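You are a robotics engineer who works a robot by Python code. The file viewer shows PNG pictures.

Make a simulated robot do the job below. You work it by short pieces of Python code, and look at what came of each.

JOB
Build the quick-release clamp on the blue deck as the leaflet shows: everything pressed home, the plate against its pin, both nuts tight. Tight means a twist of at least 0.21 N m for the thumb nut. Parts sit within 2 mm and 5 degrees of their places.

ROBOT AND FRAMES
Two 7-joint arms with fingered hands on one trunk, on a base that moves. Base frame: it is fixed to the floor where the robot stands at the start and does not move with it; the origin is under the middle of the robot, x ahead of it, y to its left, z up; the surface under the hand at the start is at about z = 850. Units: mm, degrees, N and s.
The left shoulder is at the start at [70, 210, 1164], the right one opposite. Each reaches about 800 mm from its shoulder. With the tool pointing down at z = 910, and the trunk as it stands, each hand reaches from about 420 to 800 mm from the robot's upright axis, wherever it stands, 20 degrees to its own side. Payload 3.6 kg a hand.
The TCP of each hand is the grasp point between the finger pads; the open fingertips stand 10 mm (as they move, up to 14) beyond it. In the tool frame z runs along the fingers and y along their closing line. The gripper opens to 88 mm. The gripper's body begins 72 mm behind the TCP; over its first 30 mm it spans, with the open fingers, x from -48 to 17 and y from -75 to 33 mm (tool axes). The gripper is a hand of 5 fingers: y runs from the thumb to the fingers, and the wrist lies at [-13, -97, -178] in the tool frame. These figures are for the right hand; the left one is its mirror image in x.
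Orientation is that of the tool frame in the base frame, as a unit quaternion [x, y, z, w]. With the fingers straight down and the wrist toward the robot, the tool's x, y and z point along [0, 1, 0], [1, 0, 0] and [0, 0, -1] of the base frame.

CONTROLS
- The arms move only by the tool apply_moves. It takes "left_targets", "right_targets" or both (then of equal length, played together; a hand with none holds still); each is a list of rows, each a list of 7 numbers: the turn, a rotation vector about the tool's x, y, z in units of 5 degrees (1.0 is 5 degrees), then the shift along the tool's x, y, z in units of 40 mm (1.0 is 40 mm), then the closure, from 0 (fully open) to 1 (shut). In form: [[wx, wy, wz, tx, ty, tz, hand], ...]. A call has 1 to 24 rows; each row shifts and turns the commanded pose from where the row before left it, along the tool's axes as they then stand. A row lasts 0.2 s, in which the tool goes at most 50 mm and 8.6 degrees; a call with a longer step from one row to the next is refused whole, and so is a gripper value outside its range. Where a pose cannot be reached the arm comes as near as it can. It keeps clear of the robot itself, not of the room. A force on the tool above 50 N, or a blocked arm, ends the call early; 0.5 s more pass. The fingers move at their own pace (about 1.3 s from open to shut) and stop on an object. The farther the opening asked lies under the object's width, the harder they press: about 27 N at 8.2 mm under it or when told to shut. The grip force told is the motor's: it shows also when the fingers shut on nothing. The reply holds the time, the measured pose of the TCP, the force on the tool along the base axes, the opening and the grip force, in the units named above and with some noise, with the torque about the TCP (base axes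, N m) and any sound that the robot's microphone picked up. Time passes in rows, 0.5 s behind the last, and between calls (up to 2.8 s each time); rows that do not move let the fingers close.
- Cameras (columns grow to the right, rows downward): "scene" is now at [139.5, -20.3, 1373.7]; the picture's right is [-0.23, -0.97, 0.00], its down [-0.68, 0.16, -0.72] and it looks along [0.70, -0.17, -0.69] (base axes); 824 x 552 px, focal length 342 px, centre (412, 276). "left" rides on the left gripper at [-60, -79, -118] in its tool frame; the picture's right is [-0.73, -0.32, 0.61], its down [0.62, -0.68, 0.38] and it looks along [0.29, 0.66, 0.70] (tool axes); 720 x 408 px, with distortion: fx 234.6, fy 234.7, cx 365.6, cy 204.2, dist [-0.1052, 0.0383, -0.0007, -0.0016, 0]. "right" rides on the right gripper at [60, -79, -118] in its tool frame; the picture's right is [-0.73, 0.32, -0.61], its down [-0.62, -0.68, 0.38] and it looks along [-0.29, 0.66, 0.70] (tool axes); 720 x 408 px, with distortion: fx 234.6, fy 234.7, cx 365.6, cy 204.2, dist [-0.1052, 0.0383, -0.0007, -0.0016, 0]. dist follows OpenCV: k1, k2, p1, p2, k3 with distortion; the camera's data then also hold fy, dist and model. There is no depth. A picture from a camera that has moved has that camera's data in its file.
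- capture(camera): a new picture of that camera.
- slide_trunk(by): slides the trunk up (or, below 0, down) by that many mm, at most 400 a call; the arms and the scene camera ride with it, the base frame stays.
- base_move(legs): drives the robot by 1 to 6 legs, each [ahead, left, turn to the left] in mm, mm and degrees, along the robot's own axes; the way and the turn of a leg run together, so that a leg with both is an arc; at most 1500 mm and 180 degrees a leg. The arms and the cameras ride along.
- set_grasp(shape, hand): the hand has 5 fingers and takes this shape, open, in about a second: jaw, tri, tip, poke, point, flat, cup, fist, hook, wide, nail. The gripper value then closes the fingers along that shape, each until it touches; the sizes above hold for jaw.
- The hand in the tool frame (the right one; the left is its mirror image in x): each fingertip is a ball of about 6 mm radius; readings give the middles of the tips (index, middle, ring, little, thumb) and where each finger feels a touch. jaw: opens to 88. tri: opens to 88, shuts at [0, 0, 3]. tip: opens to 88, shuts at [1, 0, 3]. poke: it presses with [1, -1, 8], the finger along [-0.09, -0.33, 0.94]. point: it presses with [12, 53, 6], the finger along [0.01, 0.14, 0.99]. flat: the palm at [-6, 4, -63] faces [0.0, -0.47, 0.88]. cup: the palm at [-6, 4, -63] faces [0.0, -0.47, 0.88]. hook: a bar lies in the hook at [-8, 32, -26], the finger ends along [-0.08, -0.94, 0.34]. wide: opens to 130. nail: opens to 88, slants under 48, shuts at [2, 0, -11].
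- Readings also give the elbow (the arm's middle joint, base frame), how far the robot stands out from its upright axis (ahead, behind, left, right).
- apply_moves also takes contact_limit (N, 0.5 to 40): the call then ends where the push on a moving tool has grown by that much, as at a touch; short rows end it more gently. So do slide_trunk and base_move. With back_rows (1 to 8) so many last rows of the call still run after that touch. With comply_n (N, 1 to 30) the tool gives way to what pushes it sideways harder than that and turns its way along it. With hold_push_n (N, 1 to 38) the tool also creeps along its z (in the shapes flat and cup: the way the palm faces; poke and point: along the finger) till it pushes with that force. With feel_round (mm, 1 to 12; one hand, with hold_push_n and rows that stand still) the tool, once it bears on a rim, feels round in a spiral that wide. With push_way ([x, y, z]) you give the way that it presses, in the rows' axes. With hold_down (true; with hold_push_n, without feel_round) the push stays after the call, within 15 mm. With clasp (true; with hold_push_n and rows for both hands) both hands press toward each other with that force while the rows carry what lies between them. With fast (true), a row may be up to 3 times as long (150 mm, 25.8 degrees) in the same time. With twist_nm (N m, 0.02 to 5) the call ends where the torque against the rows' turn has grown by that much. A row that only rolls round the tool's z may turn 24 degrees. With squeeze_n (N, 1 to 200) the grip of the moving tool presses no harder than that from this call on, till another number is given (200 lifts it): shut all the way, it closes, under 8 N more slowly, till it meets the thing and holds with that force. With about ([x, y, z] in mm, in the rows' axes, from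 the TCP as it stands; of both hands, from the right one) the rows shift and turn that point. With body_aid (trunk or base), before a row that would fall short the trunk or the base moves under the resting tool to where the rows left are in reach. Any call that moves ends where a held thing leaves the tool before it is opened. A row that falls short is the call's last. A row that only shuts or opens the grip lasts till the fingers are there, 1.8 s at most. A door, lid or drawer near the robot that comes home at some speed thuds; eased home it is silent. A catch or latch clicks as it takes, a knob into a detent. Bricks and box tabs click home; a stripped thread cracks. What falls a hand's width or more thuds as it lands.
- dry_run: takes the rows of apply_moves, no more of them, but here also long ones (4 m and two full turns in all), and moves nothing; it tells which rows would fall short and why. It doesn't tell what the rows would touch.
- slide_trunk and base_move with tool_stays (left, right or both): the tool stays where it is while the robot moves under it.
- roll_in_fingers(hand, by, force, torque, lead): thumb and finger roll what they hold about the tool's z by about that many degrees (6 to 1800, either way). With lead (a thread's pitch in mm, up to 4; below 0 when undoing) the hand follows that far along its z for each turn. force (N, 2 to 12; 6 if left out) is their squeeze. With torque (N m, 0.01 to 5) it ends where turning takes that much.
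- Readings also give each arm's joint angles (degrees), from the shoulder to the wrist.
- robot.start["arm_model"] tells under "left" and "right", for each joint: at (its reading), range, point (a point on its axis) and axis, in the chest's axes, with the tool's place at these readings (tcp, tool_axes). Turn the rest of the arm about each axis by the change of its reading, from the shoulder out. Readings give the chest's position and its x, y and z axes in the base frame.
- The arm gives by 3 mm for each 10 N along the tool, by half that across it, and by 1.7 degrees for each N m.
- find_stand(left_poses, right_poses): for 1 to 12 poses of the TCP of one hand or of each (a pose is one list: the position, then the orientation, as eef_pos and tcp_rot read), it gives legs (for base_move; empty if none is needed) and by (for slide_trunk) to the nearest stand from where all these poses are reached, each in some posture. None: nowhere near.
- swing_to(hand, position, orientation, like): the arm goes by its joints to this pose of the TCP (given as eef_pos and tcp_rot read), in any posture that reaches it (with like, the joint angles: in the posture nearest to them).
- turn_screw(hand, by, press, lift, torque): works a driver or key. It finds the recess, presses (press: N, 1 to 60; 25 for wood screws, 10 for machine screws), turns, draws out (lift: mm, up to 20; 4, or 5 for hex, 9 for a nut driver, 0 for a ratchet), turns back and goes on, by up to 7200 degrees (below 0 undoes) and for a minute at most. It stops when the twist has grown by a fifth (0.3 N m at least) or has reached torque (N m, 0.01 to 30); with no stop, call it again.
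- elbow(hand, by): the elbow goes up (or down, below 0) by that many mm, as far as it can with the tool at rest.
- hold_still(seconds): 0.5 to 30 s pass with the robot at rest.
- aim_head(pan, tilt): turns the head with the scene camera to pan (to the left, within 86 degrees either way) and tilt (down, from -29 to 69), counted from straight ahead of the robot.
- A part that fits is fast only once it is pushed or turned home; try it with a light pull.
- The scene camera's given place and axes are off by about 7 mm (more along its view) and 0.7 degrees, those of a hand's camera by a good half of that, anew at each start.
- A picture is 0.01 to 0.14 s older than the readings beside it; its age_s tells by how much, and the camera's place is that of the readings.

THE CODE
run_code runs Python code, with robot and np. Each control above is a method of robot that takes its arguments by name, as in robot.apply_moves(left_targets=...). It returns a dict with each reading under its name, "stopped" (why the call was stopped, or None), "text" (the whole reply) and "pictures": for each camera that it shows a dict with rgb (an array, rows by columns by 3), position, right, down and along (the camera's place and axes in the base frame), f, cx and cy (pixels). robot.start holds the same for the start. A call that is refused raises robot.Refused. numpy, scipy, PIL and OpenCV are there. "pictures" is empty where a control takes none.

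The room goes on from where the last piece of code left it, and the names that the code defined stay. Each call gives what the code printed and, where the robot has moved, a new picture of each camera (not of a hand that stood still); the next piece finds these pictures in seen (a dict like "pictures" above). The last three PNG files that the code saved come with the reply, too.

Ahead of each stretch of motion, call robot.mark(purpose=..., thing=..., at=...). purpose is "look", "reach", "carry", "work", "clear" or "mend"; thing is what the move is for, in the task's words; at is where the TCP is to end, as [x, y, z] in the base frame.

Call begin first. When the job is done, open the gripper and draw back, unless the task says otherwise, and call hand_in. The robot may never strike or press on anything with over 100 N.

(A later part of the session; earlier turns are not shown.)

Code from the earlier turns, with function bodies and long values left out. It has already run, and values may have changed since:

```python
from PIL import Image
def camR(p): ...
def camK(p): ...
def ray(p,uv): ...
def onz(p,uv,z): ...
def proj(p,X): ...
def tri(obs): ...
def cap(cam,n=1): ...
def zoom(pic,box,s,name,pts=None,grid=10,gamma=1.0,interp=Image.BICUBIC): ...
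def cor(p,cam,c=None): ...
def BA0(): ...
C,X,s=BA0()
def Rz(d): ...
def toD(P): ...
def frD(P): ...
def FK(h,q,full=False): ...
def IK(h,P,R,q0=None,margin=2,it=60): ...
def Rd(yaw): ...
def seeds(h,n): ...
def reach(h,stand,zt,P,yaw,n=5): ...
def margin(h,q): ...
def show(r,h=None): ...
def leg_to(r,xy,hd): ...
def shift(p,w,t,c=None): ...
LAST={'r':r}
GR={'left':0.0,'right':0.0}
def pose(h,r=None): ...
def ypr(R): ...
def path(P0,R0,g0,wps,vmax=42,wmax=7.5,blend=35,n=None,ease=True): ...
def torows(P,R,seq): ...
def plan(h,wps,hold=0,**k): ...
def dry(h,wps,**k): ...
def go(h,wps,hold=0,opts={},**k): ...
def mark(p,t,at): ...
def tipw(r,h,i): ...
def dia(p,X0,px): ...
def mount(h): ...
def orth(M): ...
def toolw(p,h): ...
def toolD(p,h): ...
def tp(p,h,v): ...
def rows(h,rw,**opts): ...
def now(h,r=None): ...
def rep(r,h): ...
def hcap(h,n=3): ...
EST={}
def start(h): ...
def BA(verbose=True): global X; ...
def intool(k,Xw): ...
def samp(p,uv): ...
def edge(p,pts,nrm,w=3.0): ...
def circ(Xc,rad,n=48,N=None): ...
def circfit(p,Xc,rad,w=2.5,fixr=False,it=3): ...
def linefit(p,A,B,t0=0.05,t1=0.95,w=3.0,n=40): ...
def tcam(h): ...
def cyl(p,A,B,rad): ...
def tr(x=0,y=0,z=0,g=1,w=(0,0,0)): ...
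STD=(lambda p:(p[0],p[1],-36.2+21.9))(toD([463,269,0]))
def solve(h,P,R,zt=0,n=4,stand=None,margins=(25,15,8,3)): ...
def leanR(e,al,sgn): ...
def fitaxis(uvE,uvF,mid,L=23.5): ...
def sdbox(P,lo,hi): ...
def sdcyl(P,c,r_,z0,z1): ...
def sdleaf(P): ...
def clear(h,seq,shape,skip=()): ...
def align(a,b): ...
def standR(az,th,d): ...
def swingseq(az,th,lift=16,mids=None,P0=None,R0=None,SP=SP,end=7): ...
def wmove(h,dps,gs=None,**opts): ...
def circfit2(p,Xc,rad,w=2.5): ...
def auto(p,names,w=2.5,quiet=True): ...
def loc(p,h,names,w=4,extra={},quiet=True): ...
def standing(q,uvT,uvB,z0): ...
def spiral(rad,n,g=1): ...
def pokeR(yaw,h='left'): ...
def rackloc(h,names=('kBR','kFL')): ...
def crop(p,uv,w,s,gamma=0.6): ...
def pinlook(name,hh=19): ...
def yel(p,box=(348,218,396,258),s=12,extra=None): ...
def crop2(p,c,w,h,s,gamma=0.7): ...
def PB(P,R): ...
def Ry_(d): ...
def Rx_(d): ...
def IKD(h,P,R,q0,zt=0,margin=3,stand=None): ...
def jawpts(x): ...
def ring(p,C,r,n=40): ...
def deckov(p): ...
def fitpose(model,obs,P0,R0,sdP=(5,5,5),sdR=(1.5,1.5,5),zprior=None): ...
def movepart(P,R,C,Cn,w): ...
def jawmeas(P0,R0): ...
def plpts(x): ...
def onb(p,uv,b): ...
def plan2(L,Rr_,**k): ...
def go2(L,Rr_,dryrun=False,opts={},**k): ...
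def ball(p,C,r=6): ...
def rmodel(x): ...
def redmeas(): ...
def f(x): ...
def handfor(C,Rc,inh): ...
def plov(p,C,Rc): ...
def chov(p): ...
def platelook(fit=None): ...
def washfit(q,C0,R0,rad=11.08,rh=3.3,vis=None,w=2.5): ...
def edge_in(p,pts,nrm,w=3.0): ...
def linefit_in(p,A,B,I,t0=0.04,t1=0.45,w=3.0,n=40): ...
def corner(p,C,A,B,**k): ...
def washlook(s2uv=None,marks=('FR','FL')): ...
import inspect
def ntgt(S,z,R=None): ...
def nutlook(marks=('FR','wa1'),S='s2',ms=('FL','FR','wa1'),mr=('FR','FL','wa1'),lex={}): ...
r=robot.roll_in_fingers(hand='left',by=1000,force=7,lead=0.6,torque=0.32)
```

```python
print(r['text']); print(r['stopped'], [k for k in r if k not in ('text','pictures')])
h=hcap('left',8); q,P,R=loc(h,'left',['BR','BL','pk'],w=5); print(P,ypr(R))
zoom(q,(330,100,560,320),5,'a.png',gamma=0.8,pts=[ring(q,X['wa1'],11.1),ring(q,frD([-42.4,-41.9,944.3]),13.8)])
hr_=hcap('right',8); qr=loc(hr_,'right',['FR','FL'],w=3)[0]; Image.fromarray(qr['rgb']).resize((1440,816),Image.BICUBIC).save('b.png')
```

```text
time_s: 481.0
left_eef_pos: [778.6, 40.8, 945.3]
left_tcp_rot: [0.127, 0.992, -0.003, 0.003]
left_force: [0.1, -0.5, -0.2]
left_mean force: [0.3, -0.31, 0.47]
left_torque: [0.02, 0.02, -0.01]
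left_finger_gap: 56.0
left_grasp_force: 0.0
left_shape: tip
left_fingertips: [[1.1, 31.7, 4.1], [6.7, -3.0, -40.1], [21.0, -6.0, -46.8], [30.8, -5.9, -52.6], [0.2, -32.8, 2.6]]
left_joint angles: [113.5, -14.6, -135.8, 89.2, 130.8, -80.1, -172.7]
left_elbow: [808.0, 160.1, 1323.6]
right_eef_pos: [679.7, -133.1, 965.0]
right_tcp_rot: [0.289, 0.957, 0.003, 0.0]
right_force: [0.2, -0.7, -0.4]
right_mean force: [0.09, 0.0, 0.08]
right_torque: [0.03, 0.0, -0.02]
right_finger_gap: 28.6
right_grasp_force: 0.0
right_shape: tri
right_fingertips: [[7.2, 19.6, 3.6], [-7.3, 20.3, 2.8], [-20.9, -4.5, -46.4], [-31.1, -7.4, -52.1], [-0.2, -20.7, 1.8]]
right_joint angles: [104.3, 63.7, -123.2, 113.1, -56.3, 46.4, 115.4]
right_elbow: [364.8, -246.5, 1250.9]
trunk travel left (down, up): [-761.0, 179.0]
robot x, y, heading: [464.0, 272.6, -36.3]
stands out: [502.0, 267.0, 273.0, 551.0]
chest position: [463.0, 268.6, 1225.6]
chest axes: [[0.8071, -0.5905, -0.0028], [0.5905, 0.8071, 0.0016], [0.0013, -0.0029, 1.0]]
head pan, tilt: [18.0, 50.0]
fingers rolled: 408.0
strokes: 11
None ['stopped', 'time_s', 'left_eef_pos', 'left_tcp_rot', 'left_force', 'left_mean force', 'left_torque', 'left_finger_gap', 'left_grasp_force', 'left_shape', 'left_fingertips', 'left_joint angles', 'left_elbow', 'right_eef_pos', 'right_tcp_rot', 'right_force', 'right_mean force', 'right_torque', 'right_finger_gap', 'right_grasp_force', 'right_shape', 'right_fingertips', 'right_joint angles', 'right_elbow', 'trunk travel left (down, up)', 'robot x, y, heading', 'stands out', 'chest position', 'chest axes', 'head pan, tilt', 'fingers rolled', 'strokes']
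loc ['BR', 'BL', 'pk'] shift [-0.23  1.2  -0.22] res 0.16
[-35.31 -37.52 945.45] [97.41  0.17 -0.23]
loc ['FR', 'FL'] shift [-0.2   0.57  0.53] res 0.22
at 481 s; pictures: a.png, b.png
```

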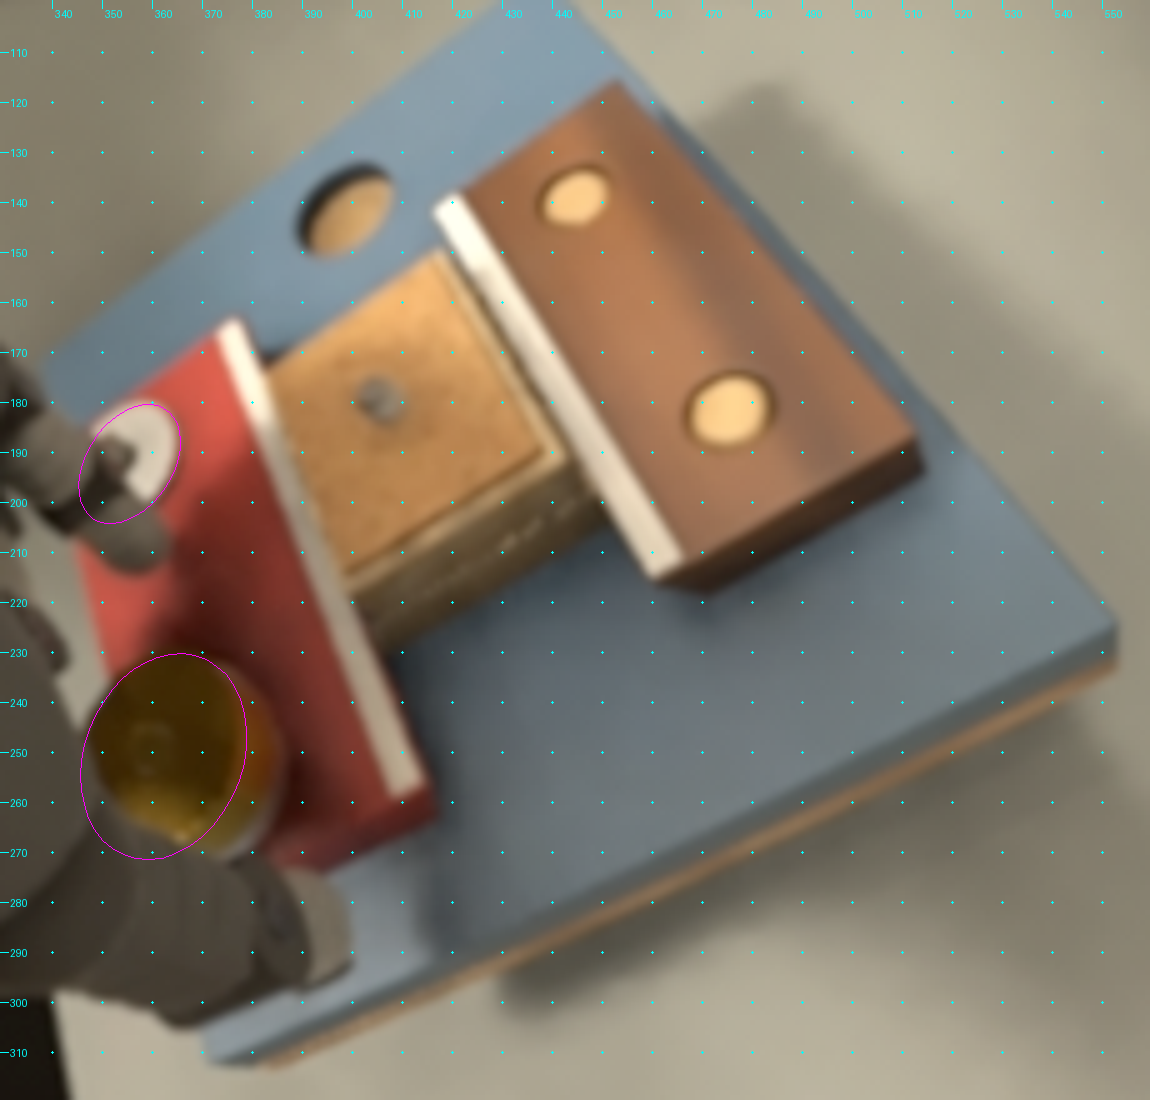

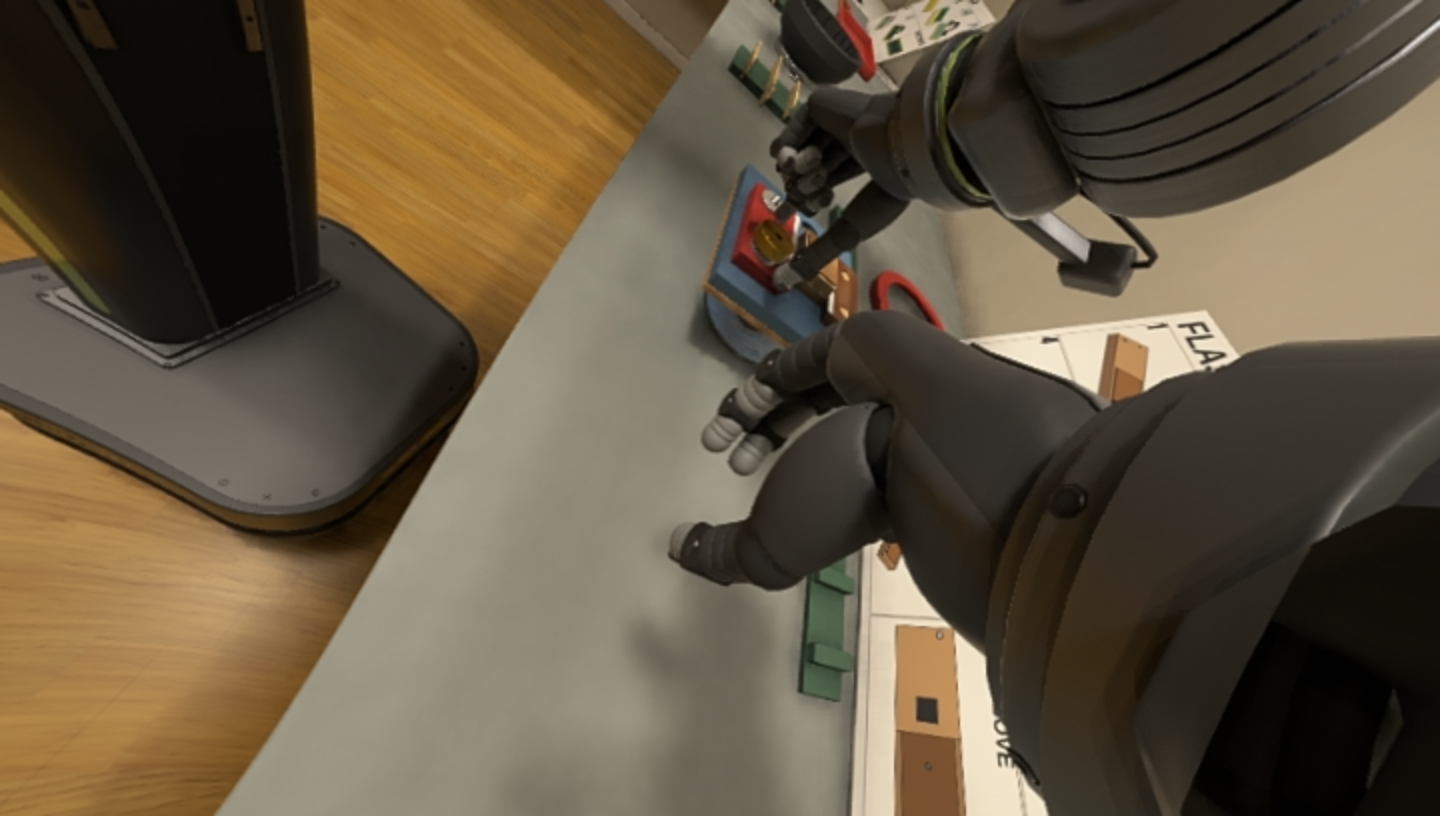

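```python
hr_=hcap('right',16); qr=loc(hr_,'right',['FR','FL'],w=3)[0]
h=hcap('left',16); q,P,R=loc(h,'left',['BR','BL','pk'],w=5)
zoom(q,(335,220,400,285),14,'a.png',gamma=0.55,pts=[ring(q,X['wa2'],11.1),ring(q,frD([-42.4,-41.9,944.3]),13.8),ring(q,frD([-42.4,-41.9,944.3]),3)])
zoom(qr,(360,85,430,150),14,'b.png',gamma=0.7,pts=[ring(qr,X['wa2'],11.1),ring(qr,frD([-42.4,-41.9,944.3]),13.8)])
for nm,uv in (('screw',(404.7,178.6)),):
    print(nm,[toD(onz(q,uv,z_)) for z_ in (941,942)])
for uv in [(417.6,149.3),(443,191),(399,217.5)]: print(toD(onz(q,uv,937.8)))
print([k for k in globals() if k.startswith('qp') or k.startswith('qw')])
```

```text
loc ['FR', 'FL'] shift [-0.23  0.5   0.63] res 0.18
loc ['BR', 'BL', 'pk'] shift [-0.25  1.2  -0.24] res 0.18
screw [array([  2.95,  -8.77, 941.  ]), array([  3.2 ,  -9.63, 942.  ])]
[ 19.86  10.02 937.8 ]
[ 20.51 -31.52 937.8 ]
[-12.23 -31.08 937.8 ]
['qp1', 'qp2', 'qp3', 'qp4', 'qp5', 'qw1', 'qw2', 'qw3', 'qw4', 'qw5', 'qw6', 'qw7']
at 481 s; pictures: a.png, b.png
```

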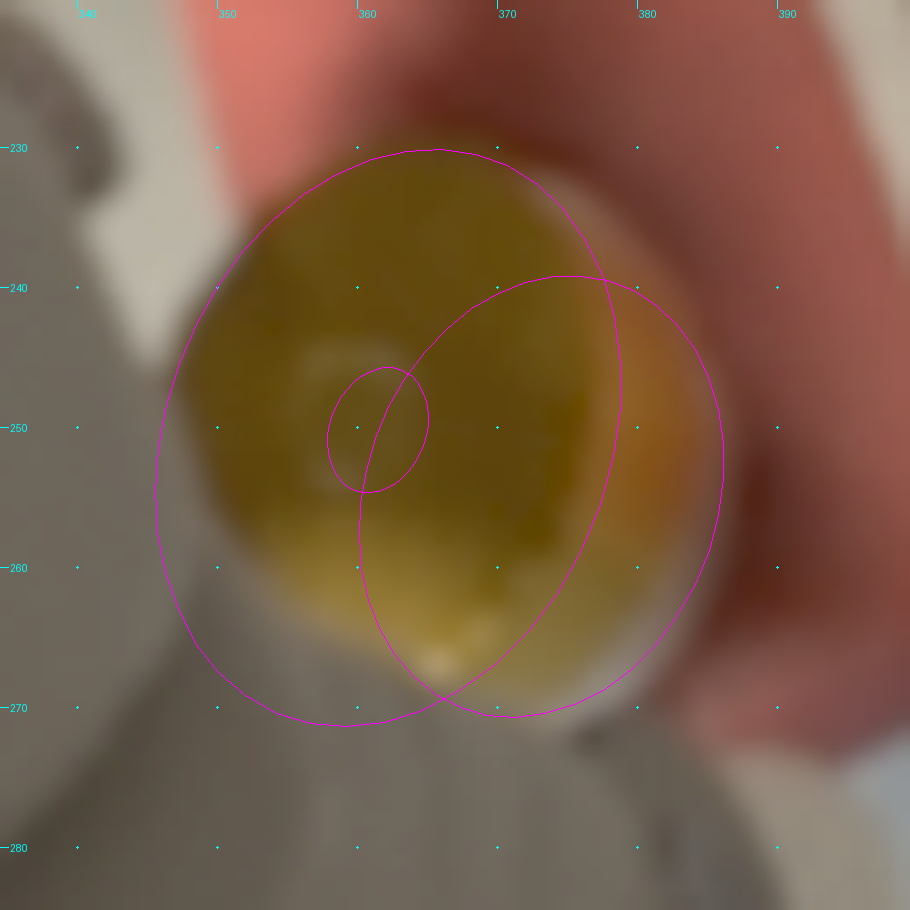

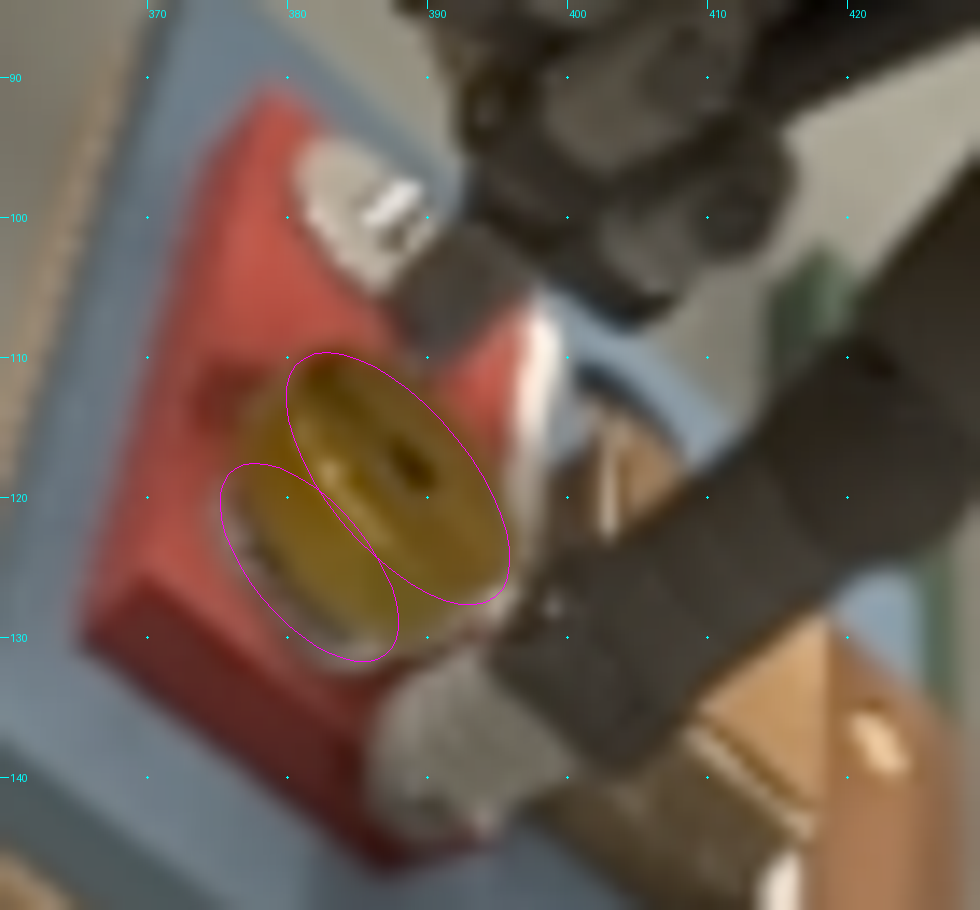

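```python
out=[]
for p_ in (q,qr):
    uv,Xc,r_,e=circfit(p_,frD([-42.35,-42.1,944.4]),13.8,2,fixr=True); print(toD(Xc),uv,e); out.append((p_,uv))
print(toD(tri(out)[0]))
# height from each camera alone, taking the nut to be on the stud's axis
for p_,uv in out+[(q,(360.3,249.0))]:
    zs=np.linspace(940,950,101); dd=[np.linalg.norm(toD(onz(p_,uv,z_))[:2]-[-42.35,-42.0]) for z_ in zs]; print(zs[np.argmin(dd)],min(dd))
# unwrap enlarged, contrast-stretched
def stretch(p,box,s,name,pts=None):
    a=p['rgbf'][box[1]:box[3],box[0]:box[2]]; lo,hi=np.percentile(a,1),np.percentile(a,90)
    b=dict(p); b['rgb']=np.clip((p['rgbf']-lo)/(hi-lo)*255,0,255).astype(np.uint8); zoom(b,box,s,name,pts=pts,gamma=0.8)
stretch(q,(340,222,395,277),17,'a.png'); stretch(qr,(370,104,402,136),28,'b.png')
```

```text
[-43.38 -40.97 944.4 ] [359.94 249.6 ] 0.11547715444843862
[-41.01 -39.34 944.4 ] [389.16 118.13] 0.2510380793958409
[-42.14 -42.15 946.08]
946.0 0.053207549161299515
945.9 0.3607980199441552
945.9 0.48816774829163406
at 481 s; pictures: a.png, b.png
```

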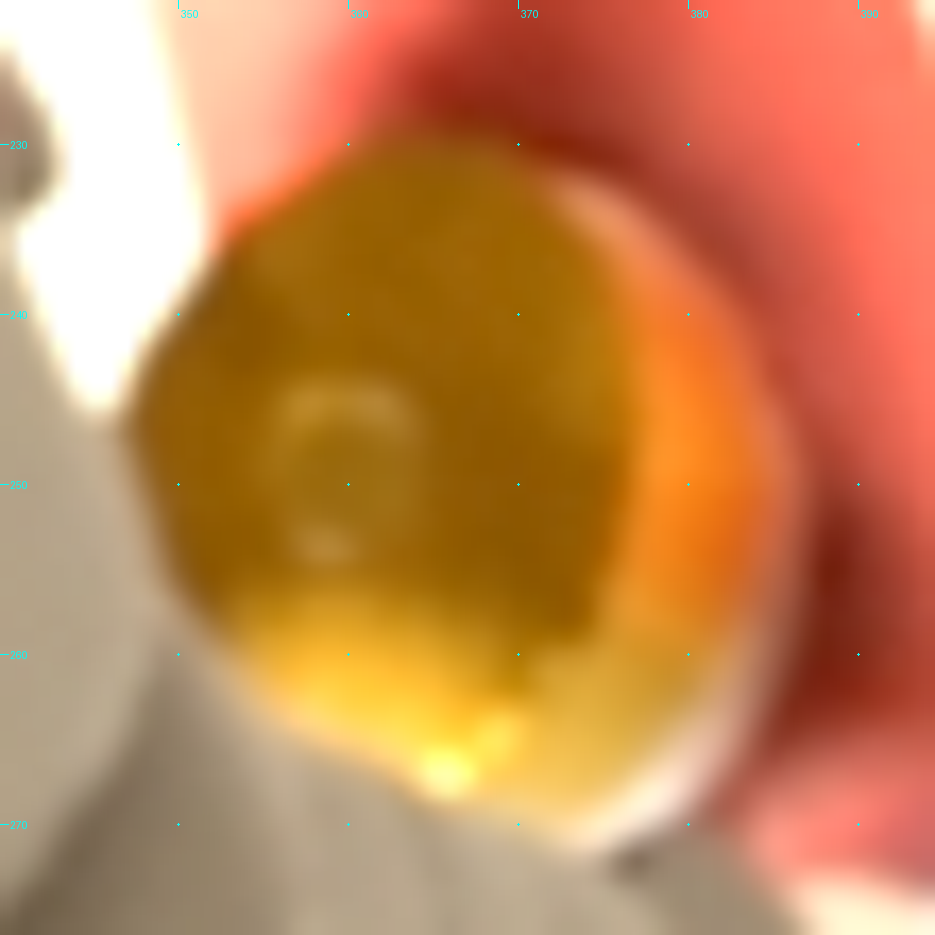

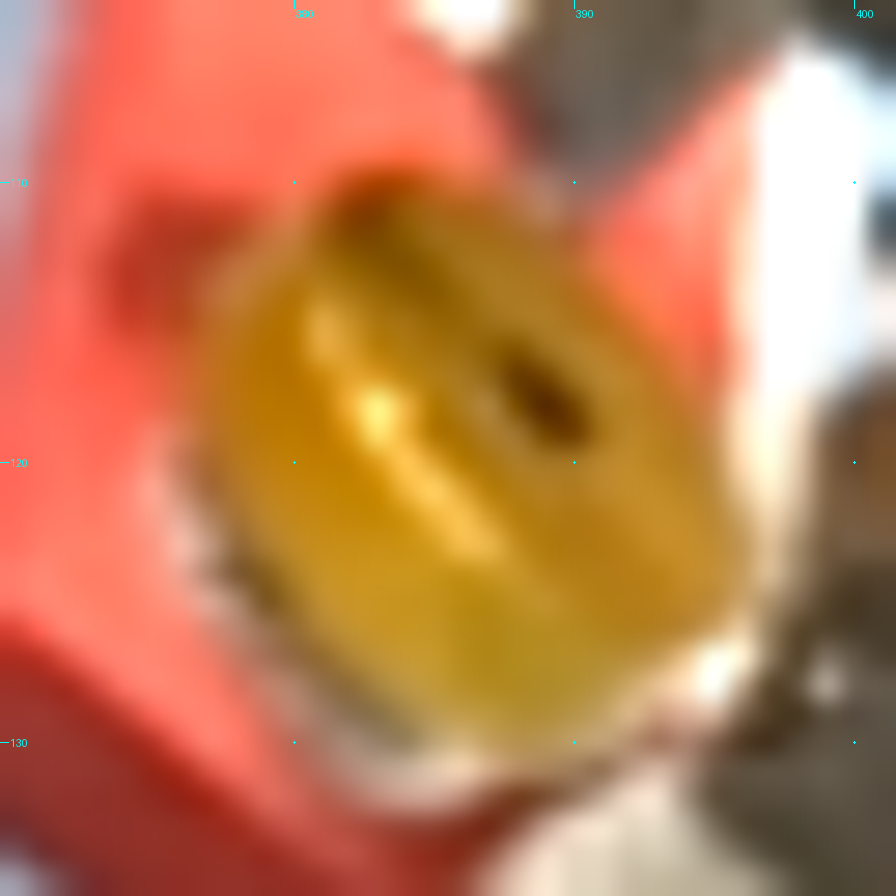

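```python
GR['left']=1-56/88
NC2=np.array([-42.35,-42.0]); Rt=Rd(-76)
def ntg(c,z,R): t=np.array([c[0],c[1],0.])-R@np.array([0.4,0.0,0]); t[2]=z; return t
wp=[(np.array([-37,-39,958.]),Rd(108),0.40),(np.array([-41,-41,961.]),Rd(150),0.45),(np.array([-42,-42,961.]),Rd(195),0.5),(np.array([-42,-42,961.]),Rd(240),0.52),(ntg(NC2,955,Rt),Rt,0.54)]
rw,seq=plan('left',wp,wmax=8.3,blend=6); print(len(rw)); 
for s_ in seq: print(np.round(s_[0],1),np.round(ypr(s_[1])))
d=robot.dry_run(left_targets=rw[:24]); print(d['text'])
```

```text
24
[-35.9 -38.9 950.8] [102.   0.  -0.]
[-37.2 -39.1 958.1] [110.   0.   0.]
[-38.  -39.5 958.7] [118.   0.   0.]
[-38.7 -39.9 959.3] [126.   0.   0.]
[-39.5 -40.3 959.9] [134.   0.   0.]
[-40.3 -40.6 960.5] [142.   0.   0.]
[-41. -41. 961.] [151.   0.   0.]
[-41.2 -41.2 961. ] [159.   0.   0.]
[-41.4 -41.4 961. ] [167.   0.   0.]
[-41.6 -41.6 961. ] [175.   0.   0.]
[-41.7 -41.7 961. ] [-177.    0.    0.]
[-41.9 -41.9 961. ] [-169.    0.    0.]
[-42. -42. 961.] [-161.    0.    0.]
[-42. -42. 961.] [-153.    0.    0.]
[-42. -42. 961.] [-145.    0.    0.]
[-42. -42. 961.] [-136.    0.    0.]
[-42. -42. 961.] [-128.    0.    0.]
[-42. -42. 961.] [-120.    0.    0.]
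[-42.1 -42.  959.9] [-112.    0.    0.]
[-42.3 -42.  958.8] [-104.    0.    0.]
[-42.4 -42.1 957.7] [-96.   0.   0.]
[-42.5 -42.1 956.6] [-88.   0.   0.]
[-42.7 -42.1 955.5] [-80.   0.   0.]
[-42.7 -42.1 955. ] [-76.   0.   0.]
left hand would fall short: row 22, 23, 24 (row 22: joint 3, 5 at its end (1 is at the shoulder); short by 2.0 mm and 5.0 degrees; another posture of the arm reaches the last pose; with body_aid the robot looks for a place from which the rows are in reach)
left fingertips at the last pose, as now bent (base frame): [[767.0, 9.0, 952.0], [778.0, 42.0, 996.0], [792.0, 43.0, 1003.0], [802.0, 42.0, 1009.0], [775.0, 73.0, 953.0]]
at 481 s; pictures: scene
```

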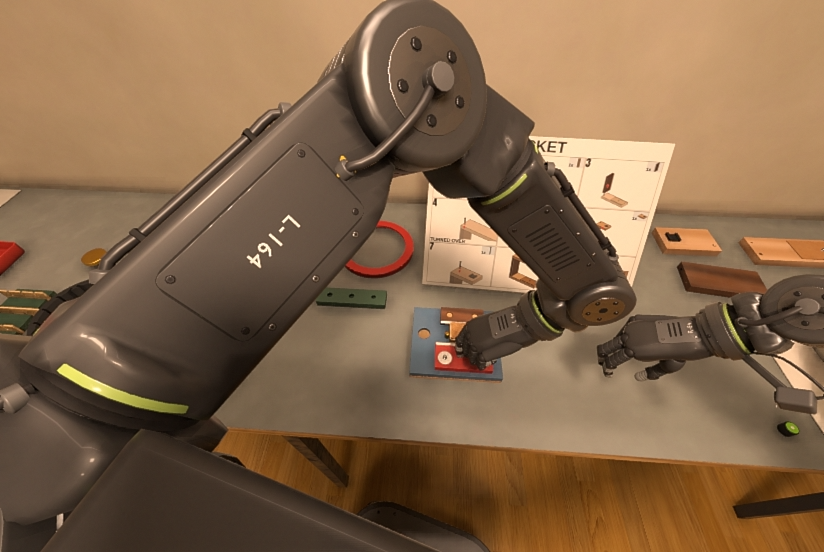

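```python
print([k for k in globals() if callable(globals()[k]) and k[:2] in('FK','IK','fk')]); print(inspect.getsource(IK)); print(robot.start['arm_model']['left']['range'])
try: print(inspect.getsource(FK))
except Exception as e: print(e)
for n in (12,15,18,20):
    d=robot.dry_run(left_targets=rw[:n]); print(n,d['text'].split('\n')[0], [k for k in d if k not in('text','pictures','stopped')])
```

```text
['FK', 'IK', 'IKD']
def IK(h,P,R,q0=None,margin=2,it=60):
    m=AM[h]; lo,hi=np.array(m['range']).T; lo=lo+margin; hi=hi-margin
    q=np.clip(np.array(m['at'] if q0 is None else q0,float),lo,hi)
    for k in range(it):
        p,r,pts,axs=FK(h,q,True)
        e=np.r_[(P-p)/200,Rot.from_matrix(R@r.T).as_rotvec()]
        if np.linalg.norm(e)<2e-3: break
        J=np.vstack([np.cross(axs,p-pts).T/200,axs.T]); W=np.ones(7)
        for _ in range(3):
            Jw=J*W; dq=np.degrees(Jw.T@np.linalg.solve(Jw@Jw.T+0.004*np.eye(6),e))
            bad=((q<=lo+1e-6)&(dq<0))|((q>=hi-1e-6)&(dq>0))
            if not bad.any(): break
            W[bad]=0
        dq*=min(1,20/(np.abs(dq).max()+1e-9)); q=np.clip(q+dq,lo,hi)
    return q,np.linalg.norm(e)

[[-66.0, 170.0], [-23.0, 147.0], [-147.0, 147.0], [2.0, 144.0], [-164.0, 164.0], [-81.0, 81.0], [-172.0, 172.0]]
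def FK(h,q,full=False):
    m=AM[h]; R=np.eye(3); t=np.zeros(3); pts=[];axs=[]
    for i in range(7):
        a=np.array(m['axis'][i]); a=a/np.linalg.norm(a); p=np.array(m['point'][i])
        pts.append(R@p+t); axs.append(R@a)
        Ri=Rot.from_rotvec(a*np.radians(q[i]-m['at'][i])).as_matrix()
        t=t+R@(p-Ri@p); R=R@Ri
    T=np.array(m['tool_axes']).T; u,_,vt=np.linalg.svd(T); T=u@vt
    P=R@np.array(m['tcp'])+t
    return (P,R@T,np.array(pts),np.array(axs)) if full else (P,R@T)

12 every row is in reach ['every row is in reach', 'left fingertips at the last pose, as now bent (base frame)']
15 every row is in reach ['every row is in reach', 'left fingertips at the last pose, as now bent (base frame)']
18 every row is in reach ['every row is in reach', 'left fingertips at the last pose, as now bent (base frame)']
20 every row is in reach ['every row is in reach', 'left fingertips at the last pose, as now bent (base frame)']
at 481 s; pictures: scene
```

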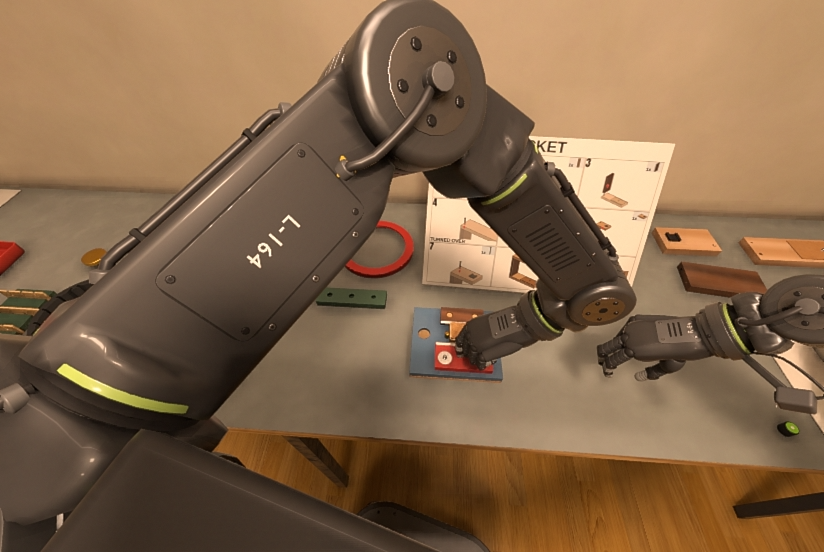

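```python
def c2d(Pc,Rc,zt=55):
    a0,b0,hd=STD; return Rz(hd)@Pc+[a0,b0,1164+zt],Rz(hd)@Rc
def d2c(P,R,zt=55):
    a0,b0,hd=STD; return Rz(-hd)@(np.array(P,float)-[a0,b0,1164+zt]),Rz(-hd)@R
qa=np.array(LAST['r']['left_joint angles']); print(c2d(*FK('left',qa))[0])
qq=qa.copy()
for s_ in seq:
    qq,e=IK('left',*d2c(s_[0],s_[1]),qq,margin=2); print(np.round(ypr(s_[1])[0]),np.round(qq),round(e,3),np.round(c2d(FK('left',qq,True)[2][3],np.eye(3))[0]))
qb,e=IK('left',*d2c([-42.7,-42,965],Rd(-82)),np.array([85,38,-105,123,63,-42,22.])); q0_,e=IK('left',*d2c([-38,-40,965],Rd(105)),qa)
for t in np.linspace(0,1,11):
    P_,R_=c2d(*FK('left',q0_*(1-t)+qb*t)); print(round(t,1),np.round(P_),np.round(ypr(R_)))
```

```text
[-37.6  -37.42 940.29]
102.0 [ 116.  -14. -136.   90.  134.  -79. -170.] 0.034 [ -55.   84. 1327.]
110.0 [ 117.  -16. -139.   87.  143.  -79. -170.] 0.014 [ -62.   79. 1334.]
118.0 [ 118.  -16. -142.   85.  150.  -79. -168.] 0.0 [ -63.   77. 1334.]
126.0 [ 117.  -15. -142.   84.  154.  -79. -164.] 0.0 [ -59.   82. 1332.]
134.0 [ 117.  -14. -143.   83.  157.  -78. -159.] 0.0 [ -54.   89. 1332.]
142.0 [ 117.  -12. -143.   83.  161.  -76. -155.] 0.0 [ -50.   96. 1332.]
151.0 [ 116.   -9. -142.   84.  162.  -75. -149.] 0.002 [ -41.  109. 1329.]
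159.0 [ 114.   -6. -140.   85.  162.  -73. -142.] 0.0 [ -31.  125. 1325.]
167.0 [ 113.   -2. -139.   86.  162.  -70. -135.] 0.0 [ -24.  141. 1321.]
175.0 [ 113.    1. -137.   88.  162.  -67. -128.] 0.0 [ -17.  157. 1318.]
-177.0 [ 112.    4. -136.   90.  162.  -63. -122.] 0.002 [ -12.  173. 1317.]
-169.0 [ 112.    7. -135.   93.  162.  -58. -116.] 0.0 [  -9.  188. 1316.]
-161.0 [ 112.   10. -135.   95.  162.  -53. -110.] 0.001 [  -6.  203. 1317.]
-153.0 [ 113.   12. -135.   98.  162.  -48. -104.] 0.0 [  -5.  216. 1318.]
-145.0 [ 113.   14. -136.  102.  162.  -42.  -98.] 0.0 [  -6.  228. 1321.]
-136.0 [ 114.   16. -136.  105.  162.  -35.  -92.] 0.0 [  -7.  237. 1325.]
-128.0 [ 116.   17. -138.  108.  162.  -29.  -86.] 0.0 [  -9.  244. 1331.]
-120.0 [ 117.   18. -139.  112.  162.  -22.  -79.] 0.0 [ -12.  248. 1337.]
-112.0 [ 119.   18. -141.  115.  162.  -14.  -73.] 0.0 [ -15.  248. 1345.]
-104.0 [ 121.   16. -143.  118.  162.   -7.  -65.] 0.0 [ -19.  244. 1355.]
-96.0 [ 122.   15. -145.  120.  162.   -1.  -58.] 0.024 [ -22.  239. 1360.]
-88.0 [ 121.   16. -145.  121.  162.    3.  -53.] 0.09 [ -20.  243. 1356.]
-80.0 [ 120.   17. -145.  121.  162.    7.  -48.] 0.159 [ -17.  249. 1350.]
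-76.0 [ 120.   18. -145.  122.  162.    8.  -47.] 0.19 [ -15.  252. 1346.]
0.0 [-40. -38. 964.] [105.   1.  -1.]
0.1 [-32. -32. 953.] [118.   7.  -9.]
0.2 [-26. -28. 945.] [131.  15. -13.]
0.3 [-24. -25. 939.] [146.  23. -14.]
0.4 [-23. -23. 934.] [163.  29. -11.]
0.5 [-26. -22. 932.] [-176.   33.   -4.]
0.6 [-29. -23. 931.] [-154.   32.    4.]
0.7 [-34. -26. 934.] [-133.   26.    9.]
0.8 [-38. -31. 939.] [-114.   18.   10.]
0.9 [-41. -37. 950.] [-98.   9.   7.]
1.0 [-43. -42. 965.] [-82.  -0.   0.]
at 481 s; pictures: none, as the robot has not moved
```

```python
mark('mend','thumb nut',[-42.6,-42,943.3])
r=rows('left',rw[:17])
r=robot.elbow(hand='left',by=-115); rep(r,'left'); print(r['left_elbow'])
```

```text
[left] t=485.0 P [-41.29 -42.26 961.5 ] ypr [-128.79    0.09    0.2 ] (± [-0.95 -1.11  0.5 ] ) F [-0.09 -0.04 -0.8 ] T [-0.02 -0.01  0.  ] gap 43.1 gf 0.0 q [ 103   27 -122  109  130  -36  -62] tips [-1.0, 27.1, 3.3] [0.5, -27.7, 2.7]
   left joints allow a turn about the tool's z of : [130.0, -30.0]
[left] t=486.2 P [-41.21 -42.14 961.45] ypr [-128.78    0.07    0.1 ] (± [-0.97 -1.1   0.45] ) F [-0.67  0.05  0.4 ] T [0.01 0.03 0.  ] gap 43.3 gf 0.0 q [ 78  33 -91 109 104 -58 -47] tips [-1.0, 27.1, 3.3] [0.5, -27.7, 2.7]
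[941.9, 360.4, 1165.5]
at 486 s; pictures: scene, left
```

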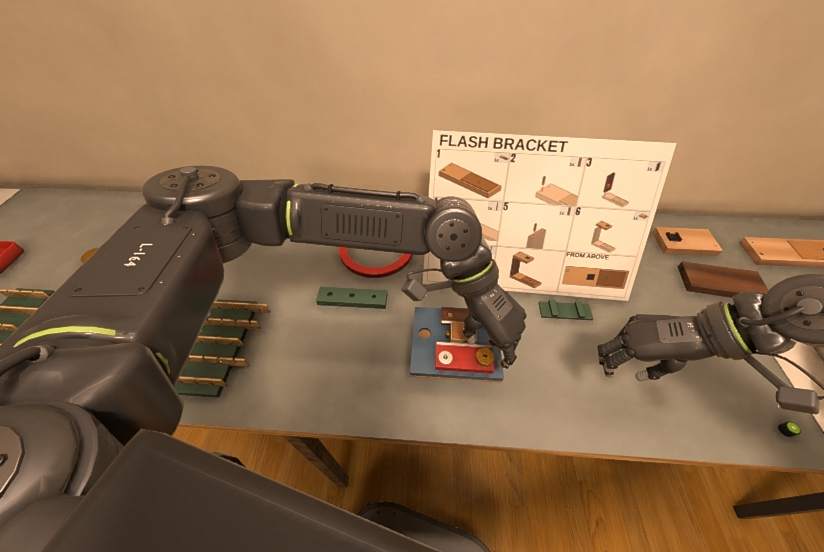

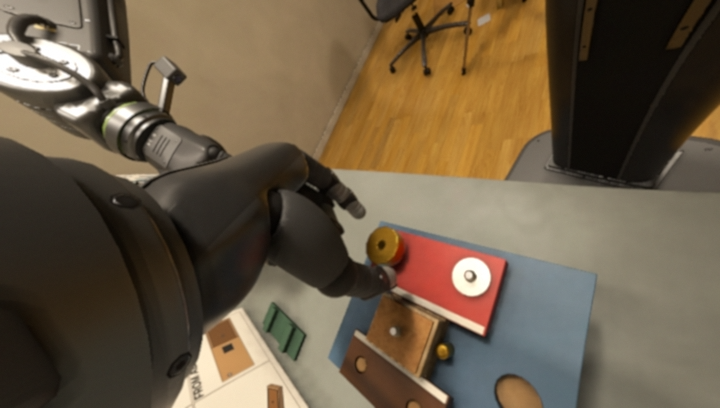

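```python
h=hcap('left',12); s=cap('scene',12); hr_=hcap('right',12)
q,P,R=loc(h,'left',['FL','FR','wa1','pk'],w=4); qs=loc(s,'scene',['FL','pk','wa1'],w=2.5)[0]; qr=loc(hr_,'right',['FR','FL','wa1'],w=3)[0]
print(P)
out=[]
for p_ in (q,qs,qr):
    uv,Xc,r_,e=circfit(p_,frD([-42.35,-42.1,945]),13.8,2,fixr=True); print(toD(Xc),uv,e); out.append((p_,uv))
print(toD(tri(out)[0]))
for p_,uv in out:
    zs=np.linspace(940,950,101); dd=[np.linalg.norm(toD(onz(p_,uv,z_))[:2]-[-42.35,-42.0]) for z_ in zs]; print(zs[np.argmin(dd)],min(dd))
stretch(q,(358,218,414,274),17,'a.png'); stretch(qr,(370,104,402,136),28,'b.png'); zoom(q,(355,280,475,390),8,'c.png',gamma=0.7)
globals()['hist_n1']=(q,qs,qr)
```

```text
fail FR
fail FR
loc ['FL', 'wa1', 'pk'] shift [-0.56  0.61 -0.82] res 0.08
loc ['FL', 'pk', 'wa1'] shift [ 0.    0.01 -0.02] res 0.13
fail FR
fail FR
loc ['FL', 'wa1'] shift [-0.18 -0.03 -0.03] res 0.17
[-41.81 -41.51 960.61]
[-42.42 -41.34 945.  ] [381.05 244.43] 0.13817423184438465
[-42.58 -41.64 945.  ] [484.75 355.74] 0.11905189302152366
[-43.32 -42.33 945.  ] [388.37 117.51] 0.2383494820484513
[-42.65 -41.61 944.66]
944.2 0.12548709901666488
944.4 0.25511639706082845
944.7 0.8067126979627577
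at 486 s; pictures: a.png, b.png, c.png
```

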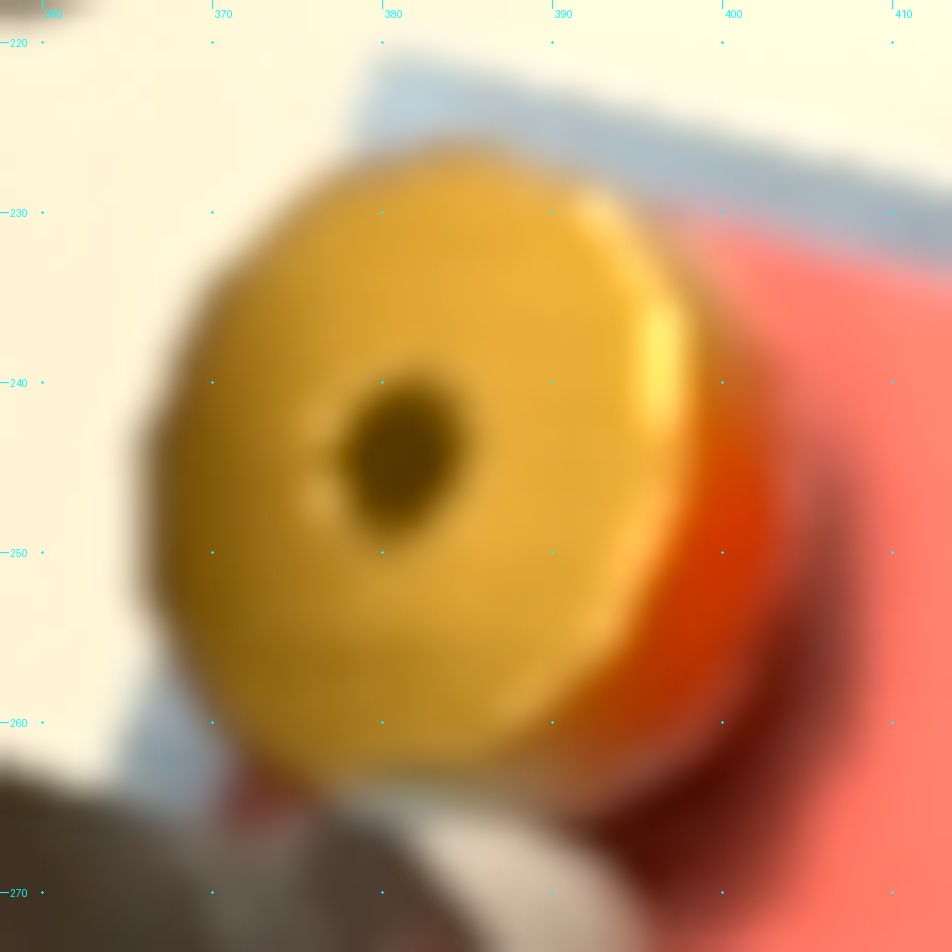

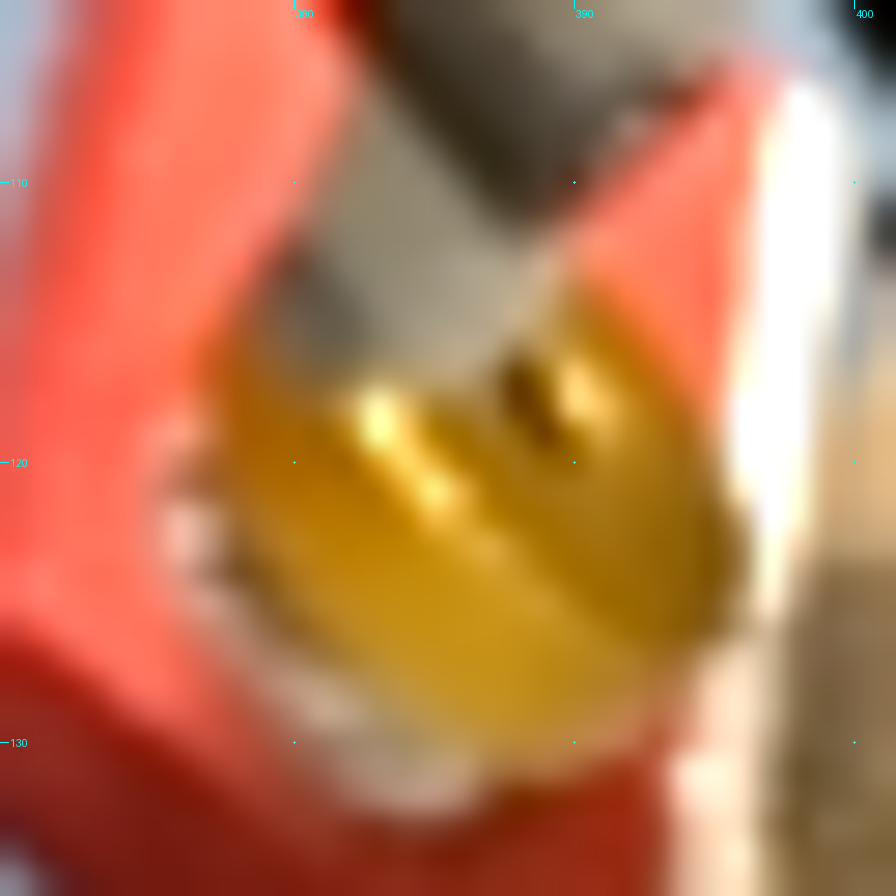

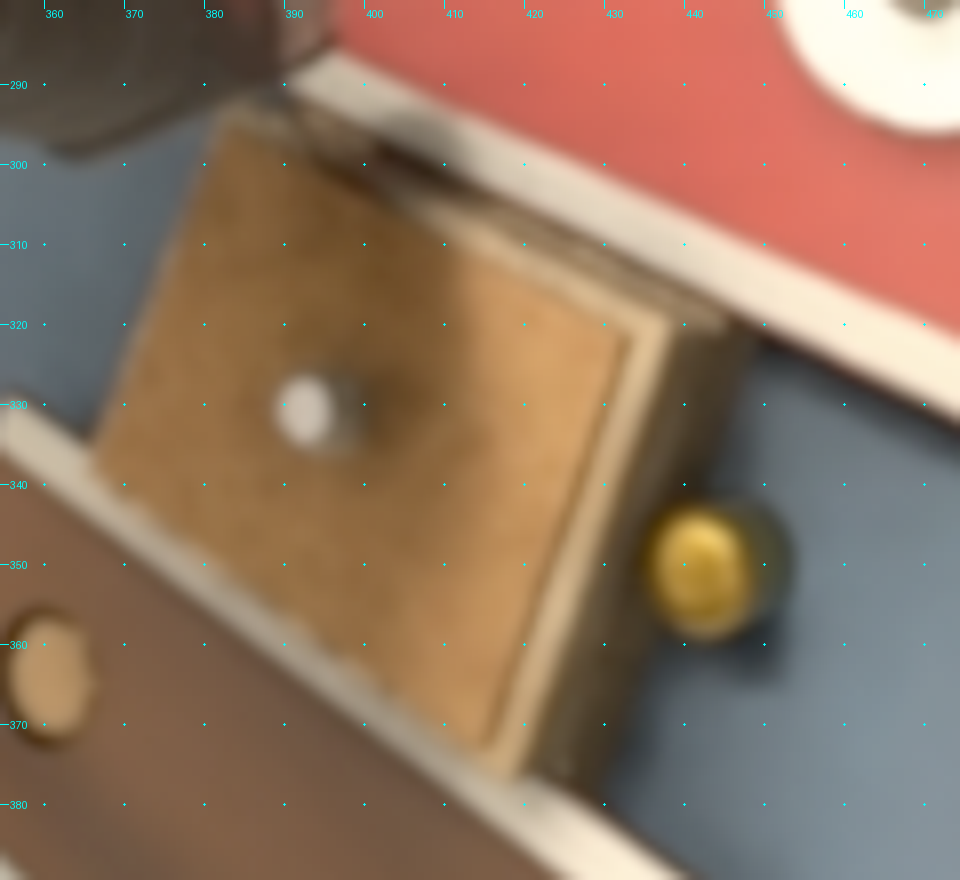

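```python
NC2=np.array([-42.45,-41.85]); Rt=Rd(-80)
EST['left']=(P,now('left')[1])
wp=[(ntg(NC2,956,Rd(-90)),Rd(-90),0.56),(ntg(NC2,943,Rt),Rt,0.60)]
e_=dict(EST); d=dry('left',wp,wmax=8,blend=6,vmax=12); EST.update(e_)
if 'every row is in reach' in d['text']:
    r=go('left',wp,wmax=8,blend=6,vmax=12)
    NinH=np.array([0.4,0.0,-1.5])
    q,qs,qr,P,R=nutlook(mr=('FR','FL'))
```

```text
8 rows
every row is in reach
left fingertips at the last pose, as now bent (base frame): [[765.0, 14.0, 941.0], [778.0, 42.0, 983.0], [792.0, 42.0, 991.0], [801.0, 41.0, 996.0], [776.0, 68.0, 941.0]]
[left] t=488.3 P [-42.02 -40.7  943.24] ypr [-79.86   0.1   -0.29] (± [-0.19 -0.6   0.86] ) F [-0.54 -0.54  0.4 ] T [-0.01 -0.02  0.  ] gap 35.4 gf 0.1 q [ 74  39 -94 126  55 -52  28] tips [-0.4, 24.2, 3.1] [0.3, -24.3, 3.3]
   left joints allow a turn about the tool's z of : [180.0, -40.0]
loc ['FR', 'wa1'] shift [-0.82 -0.5   0.53] res 0.21
fail FR
skip wa1 0.08127270933453581 13.493036835186945
loc ['FL', 'FR'] shift [ 0.24 -0.17 -0.1 ] res 0.24
fail FL
fail FL
loc ['FR'] shift [-0.18  0.4   0.47] res 0.10
  nut [-42.86 -41.16 945.29] [365.86 238.59] 0.16
  nut [-42.88 -42.24 945.29] [484.75 356.44] 0.2
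  nut [-42.29 -42.89 945.29] [388.58 118.53] 0.1
hand [-42.85 -41.26 943.8 ] [-79.82   0.07  -0.28] nut by model [-42.45 -41.19 945.29] tri [-42.24 -42.05 944.55] stud [-42.4  -41.65 938.02]
at 488 s; pictures: scene, left, a.png
```

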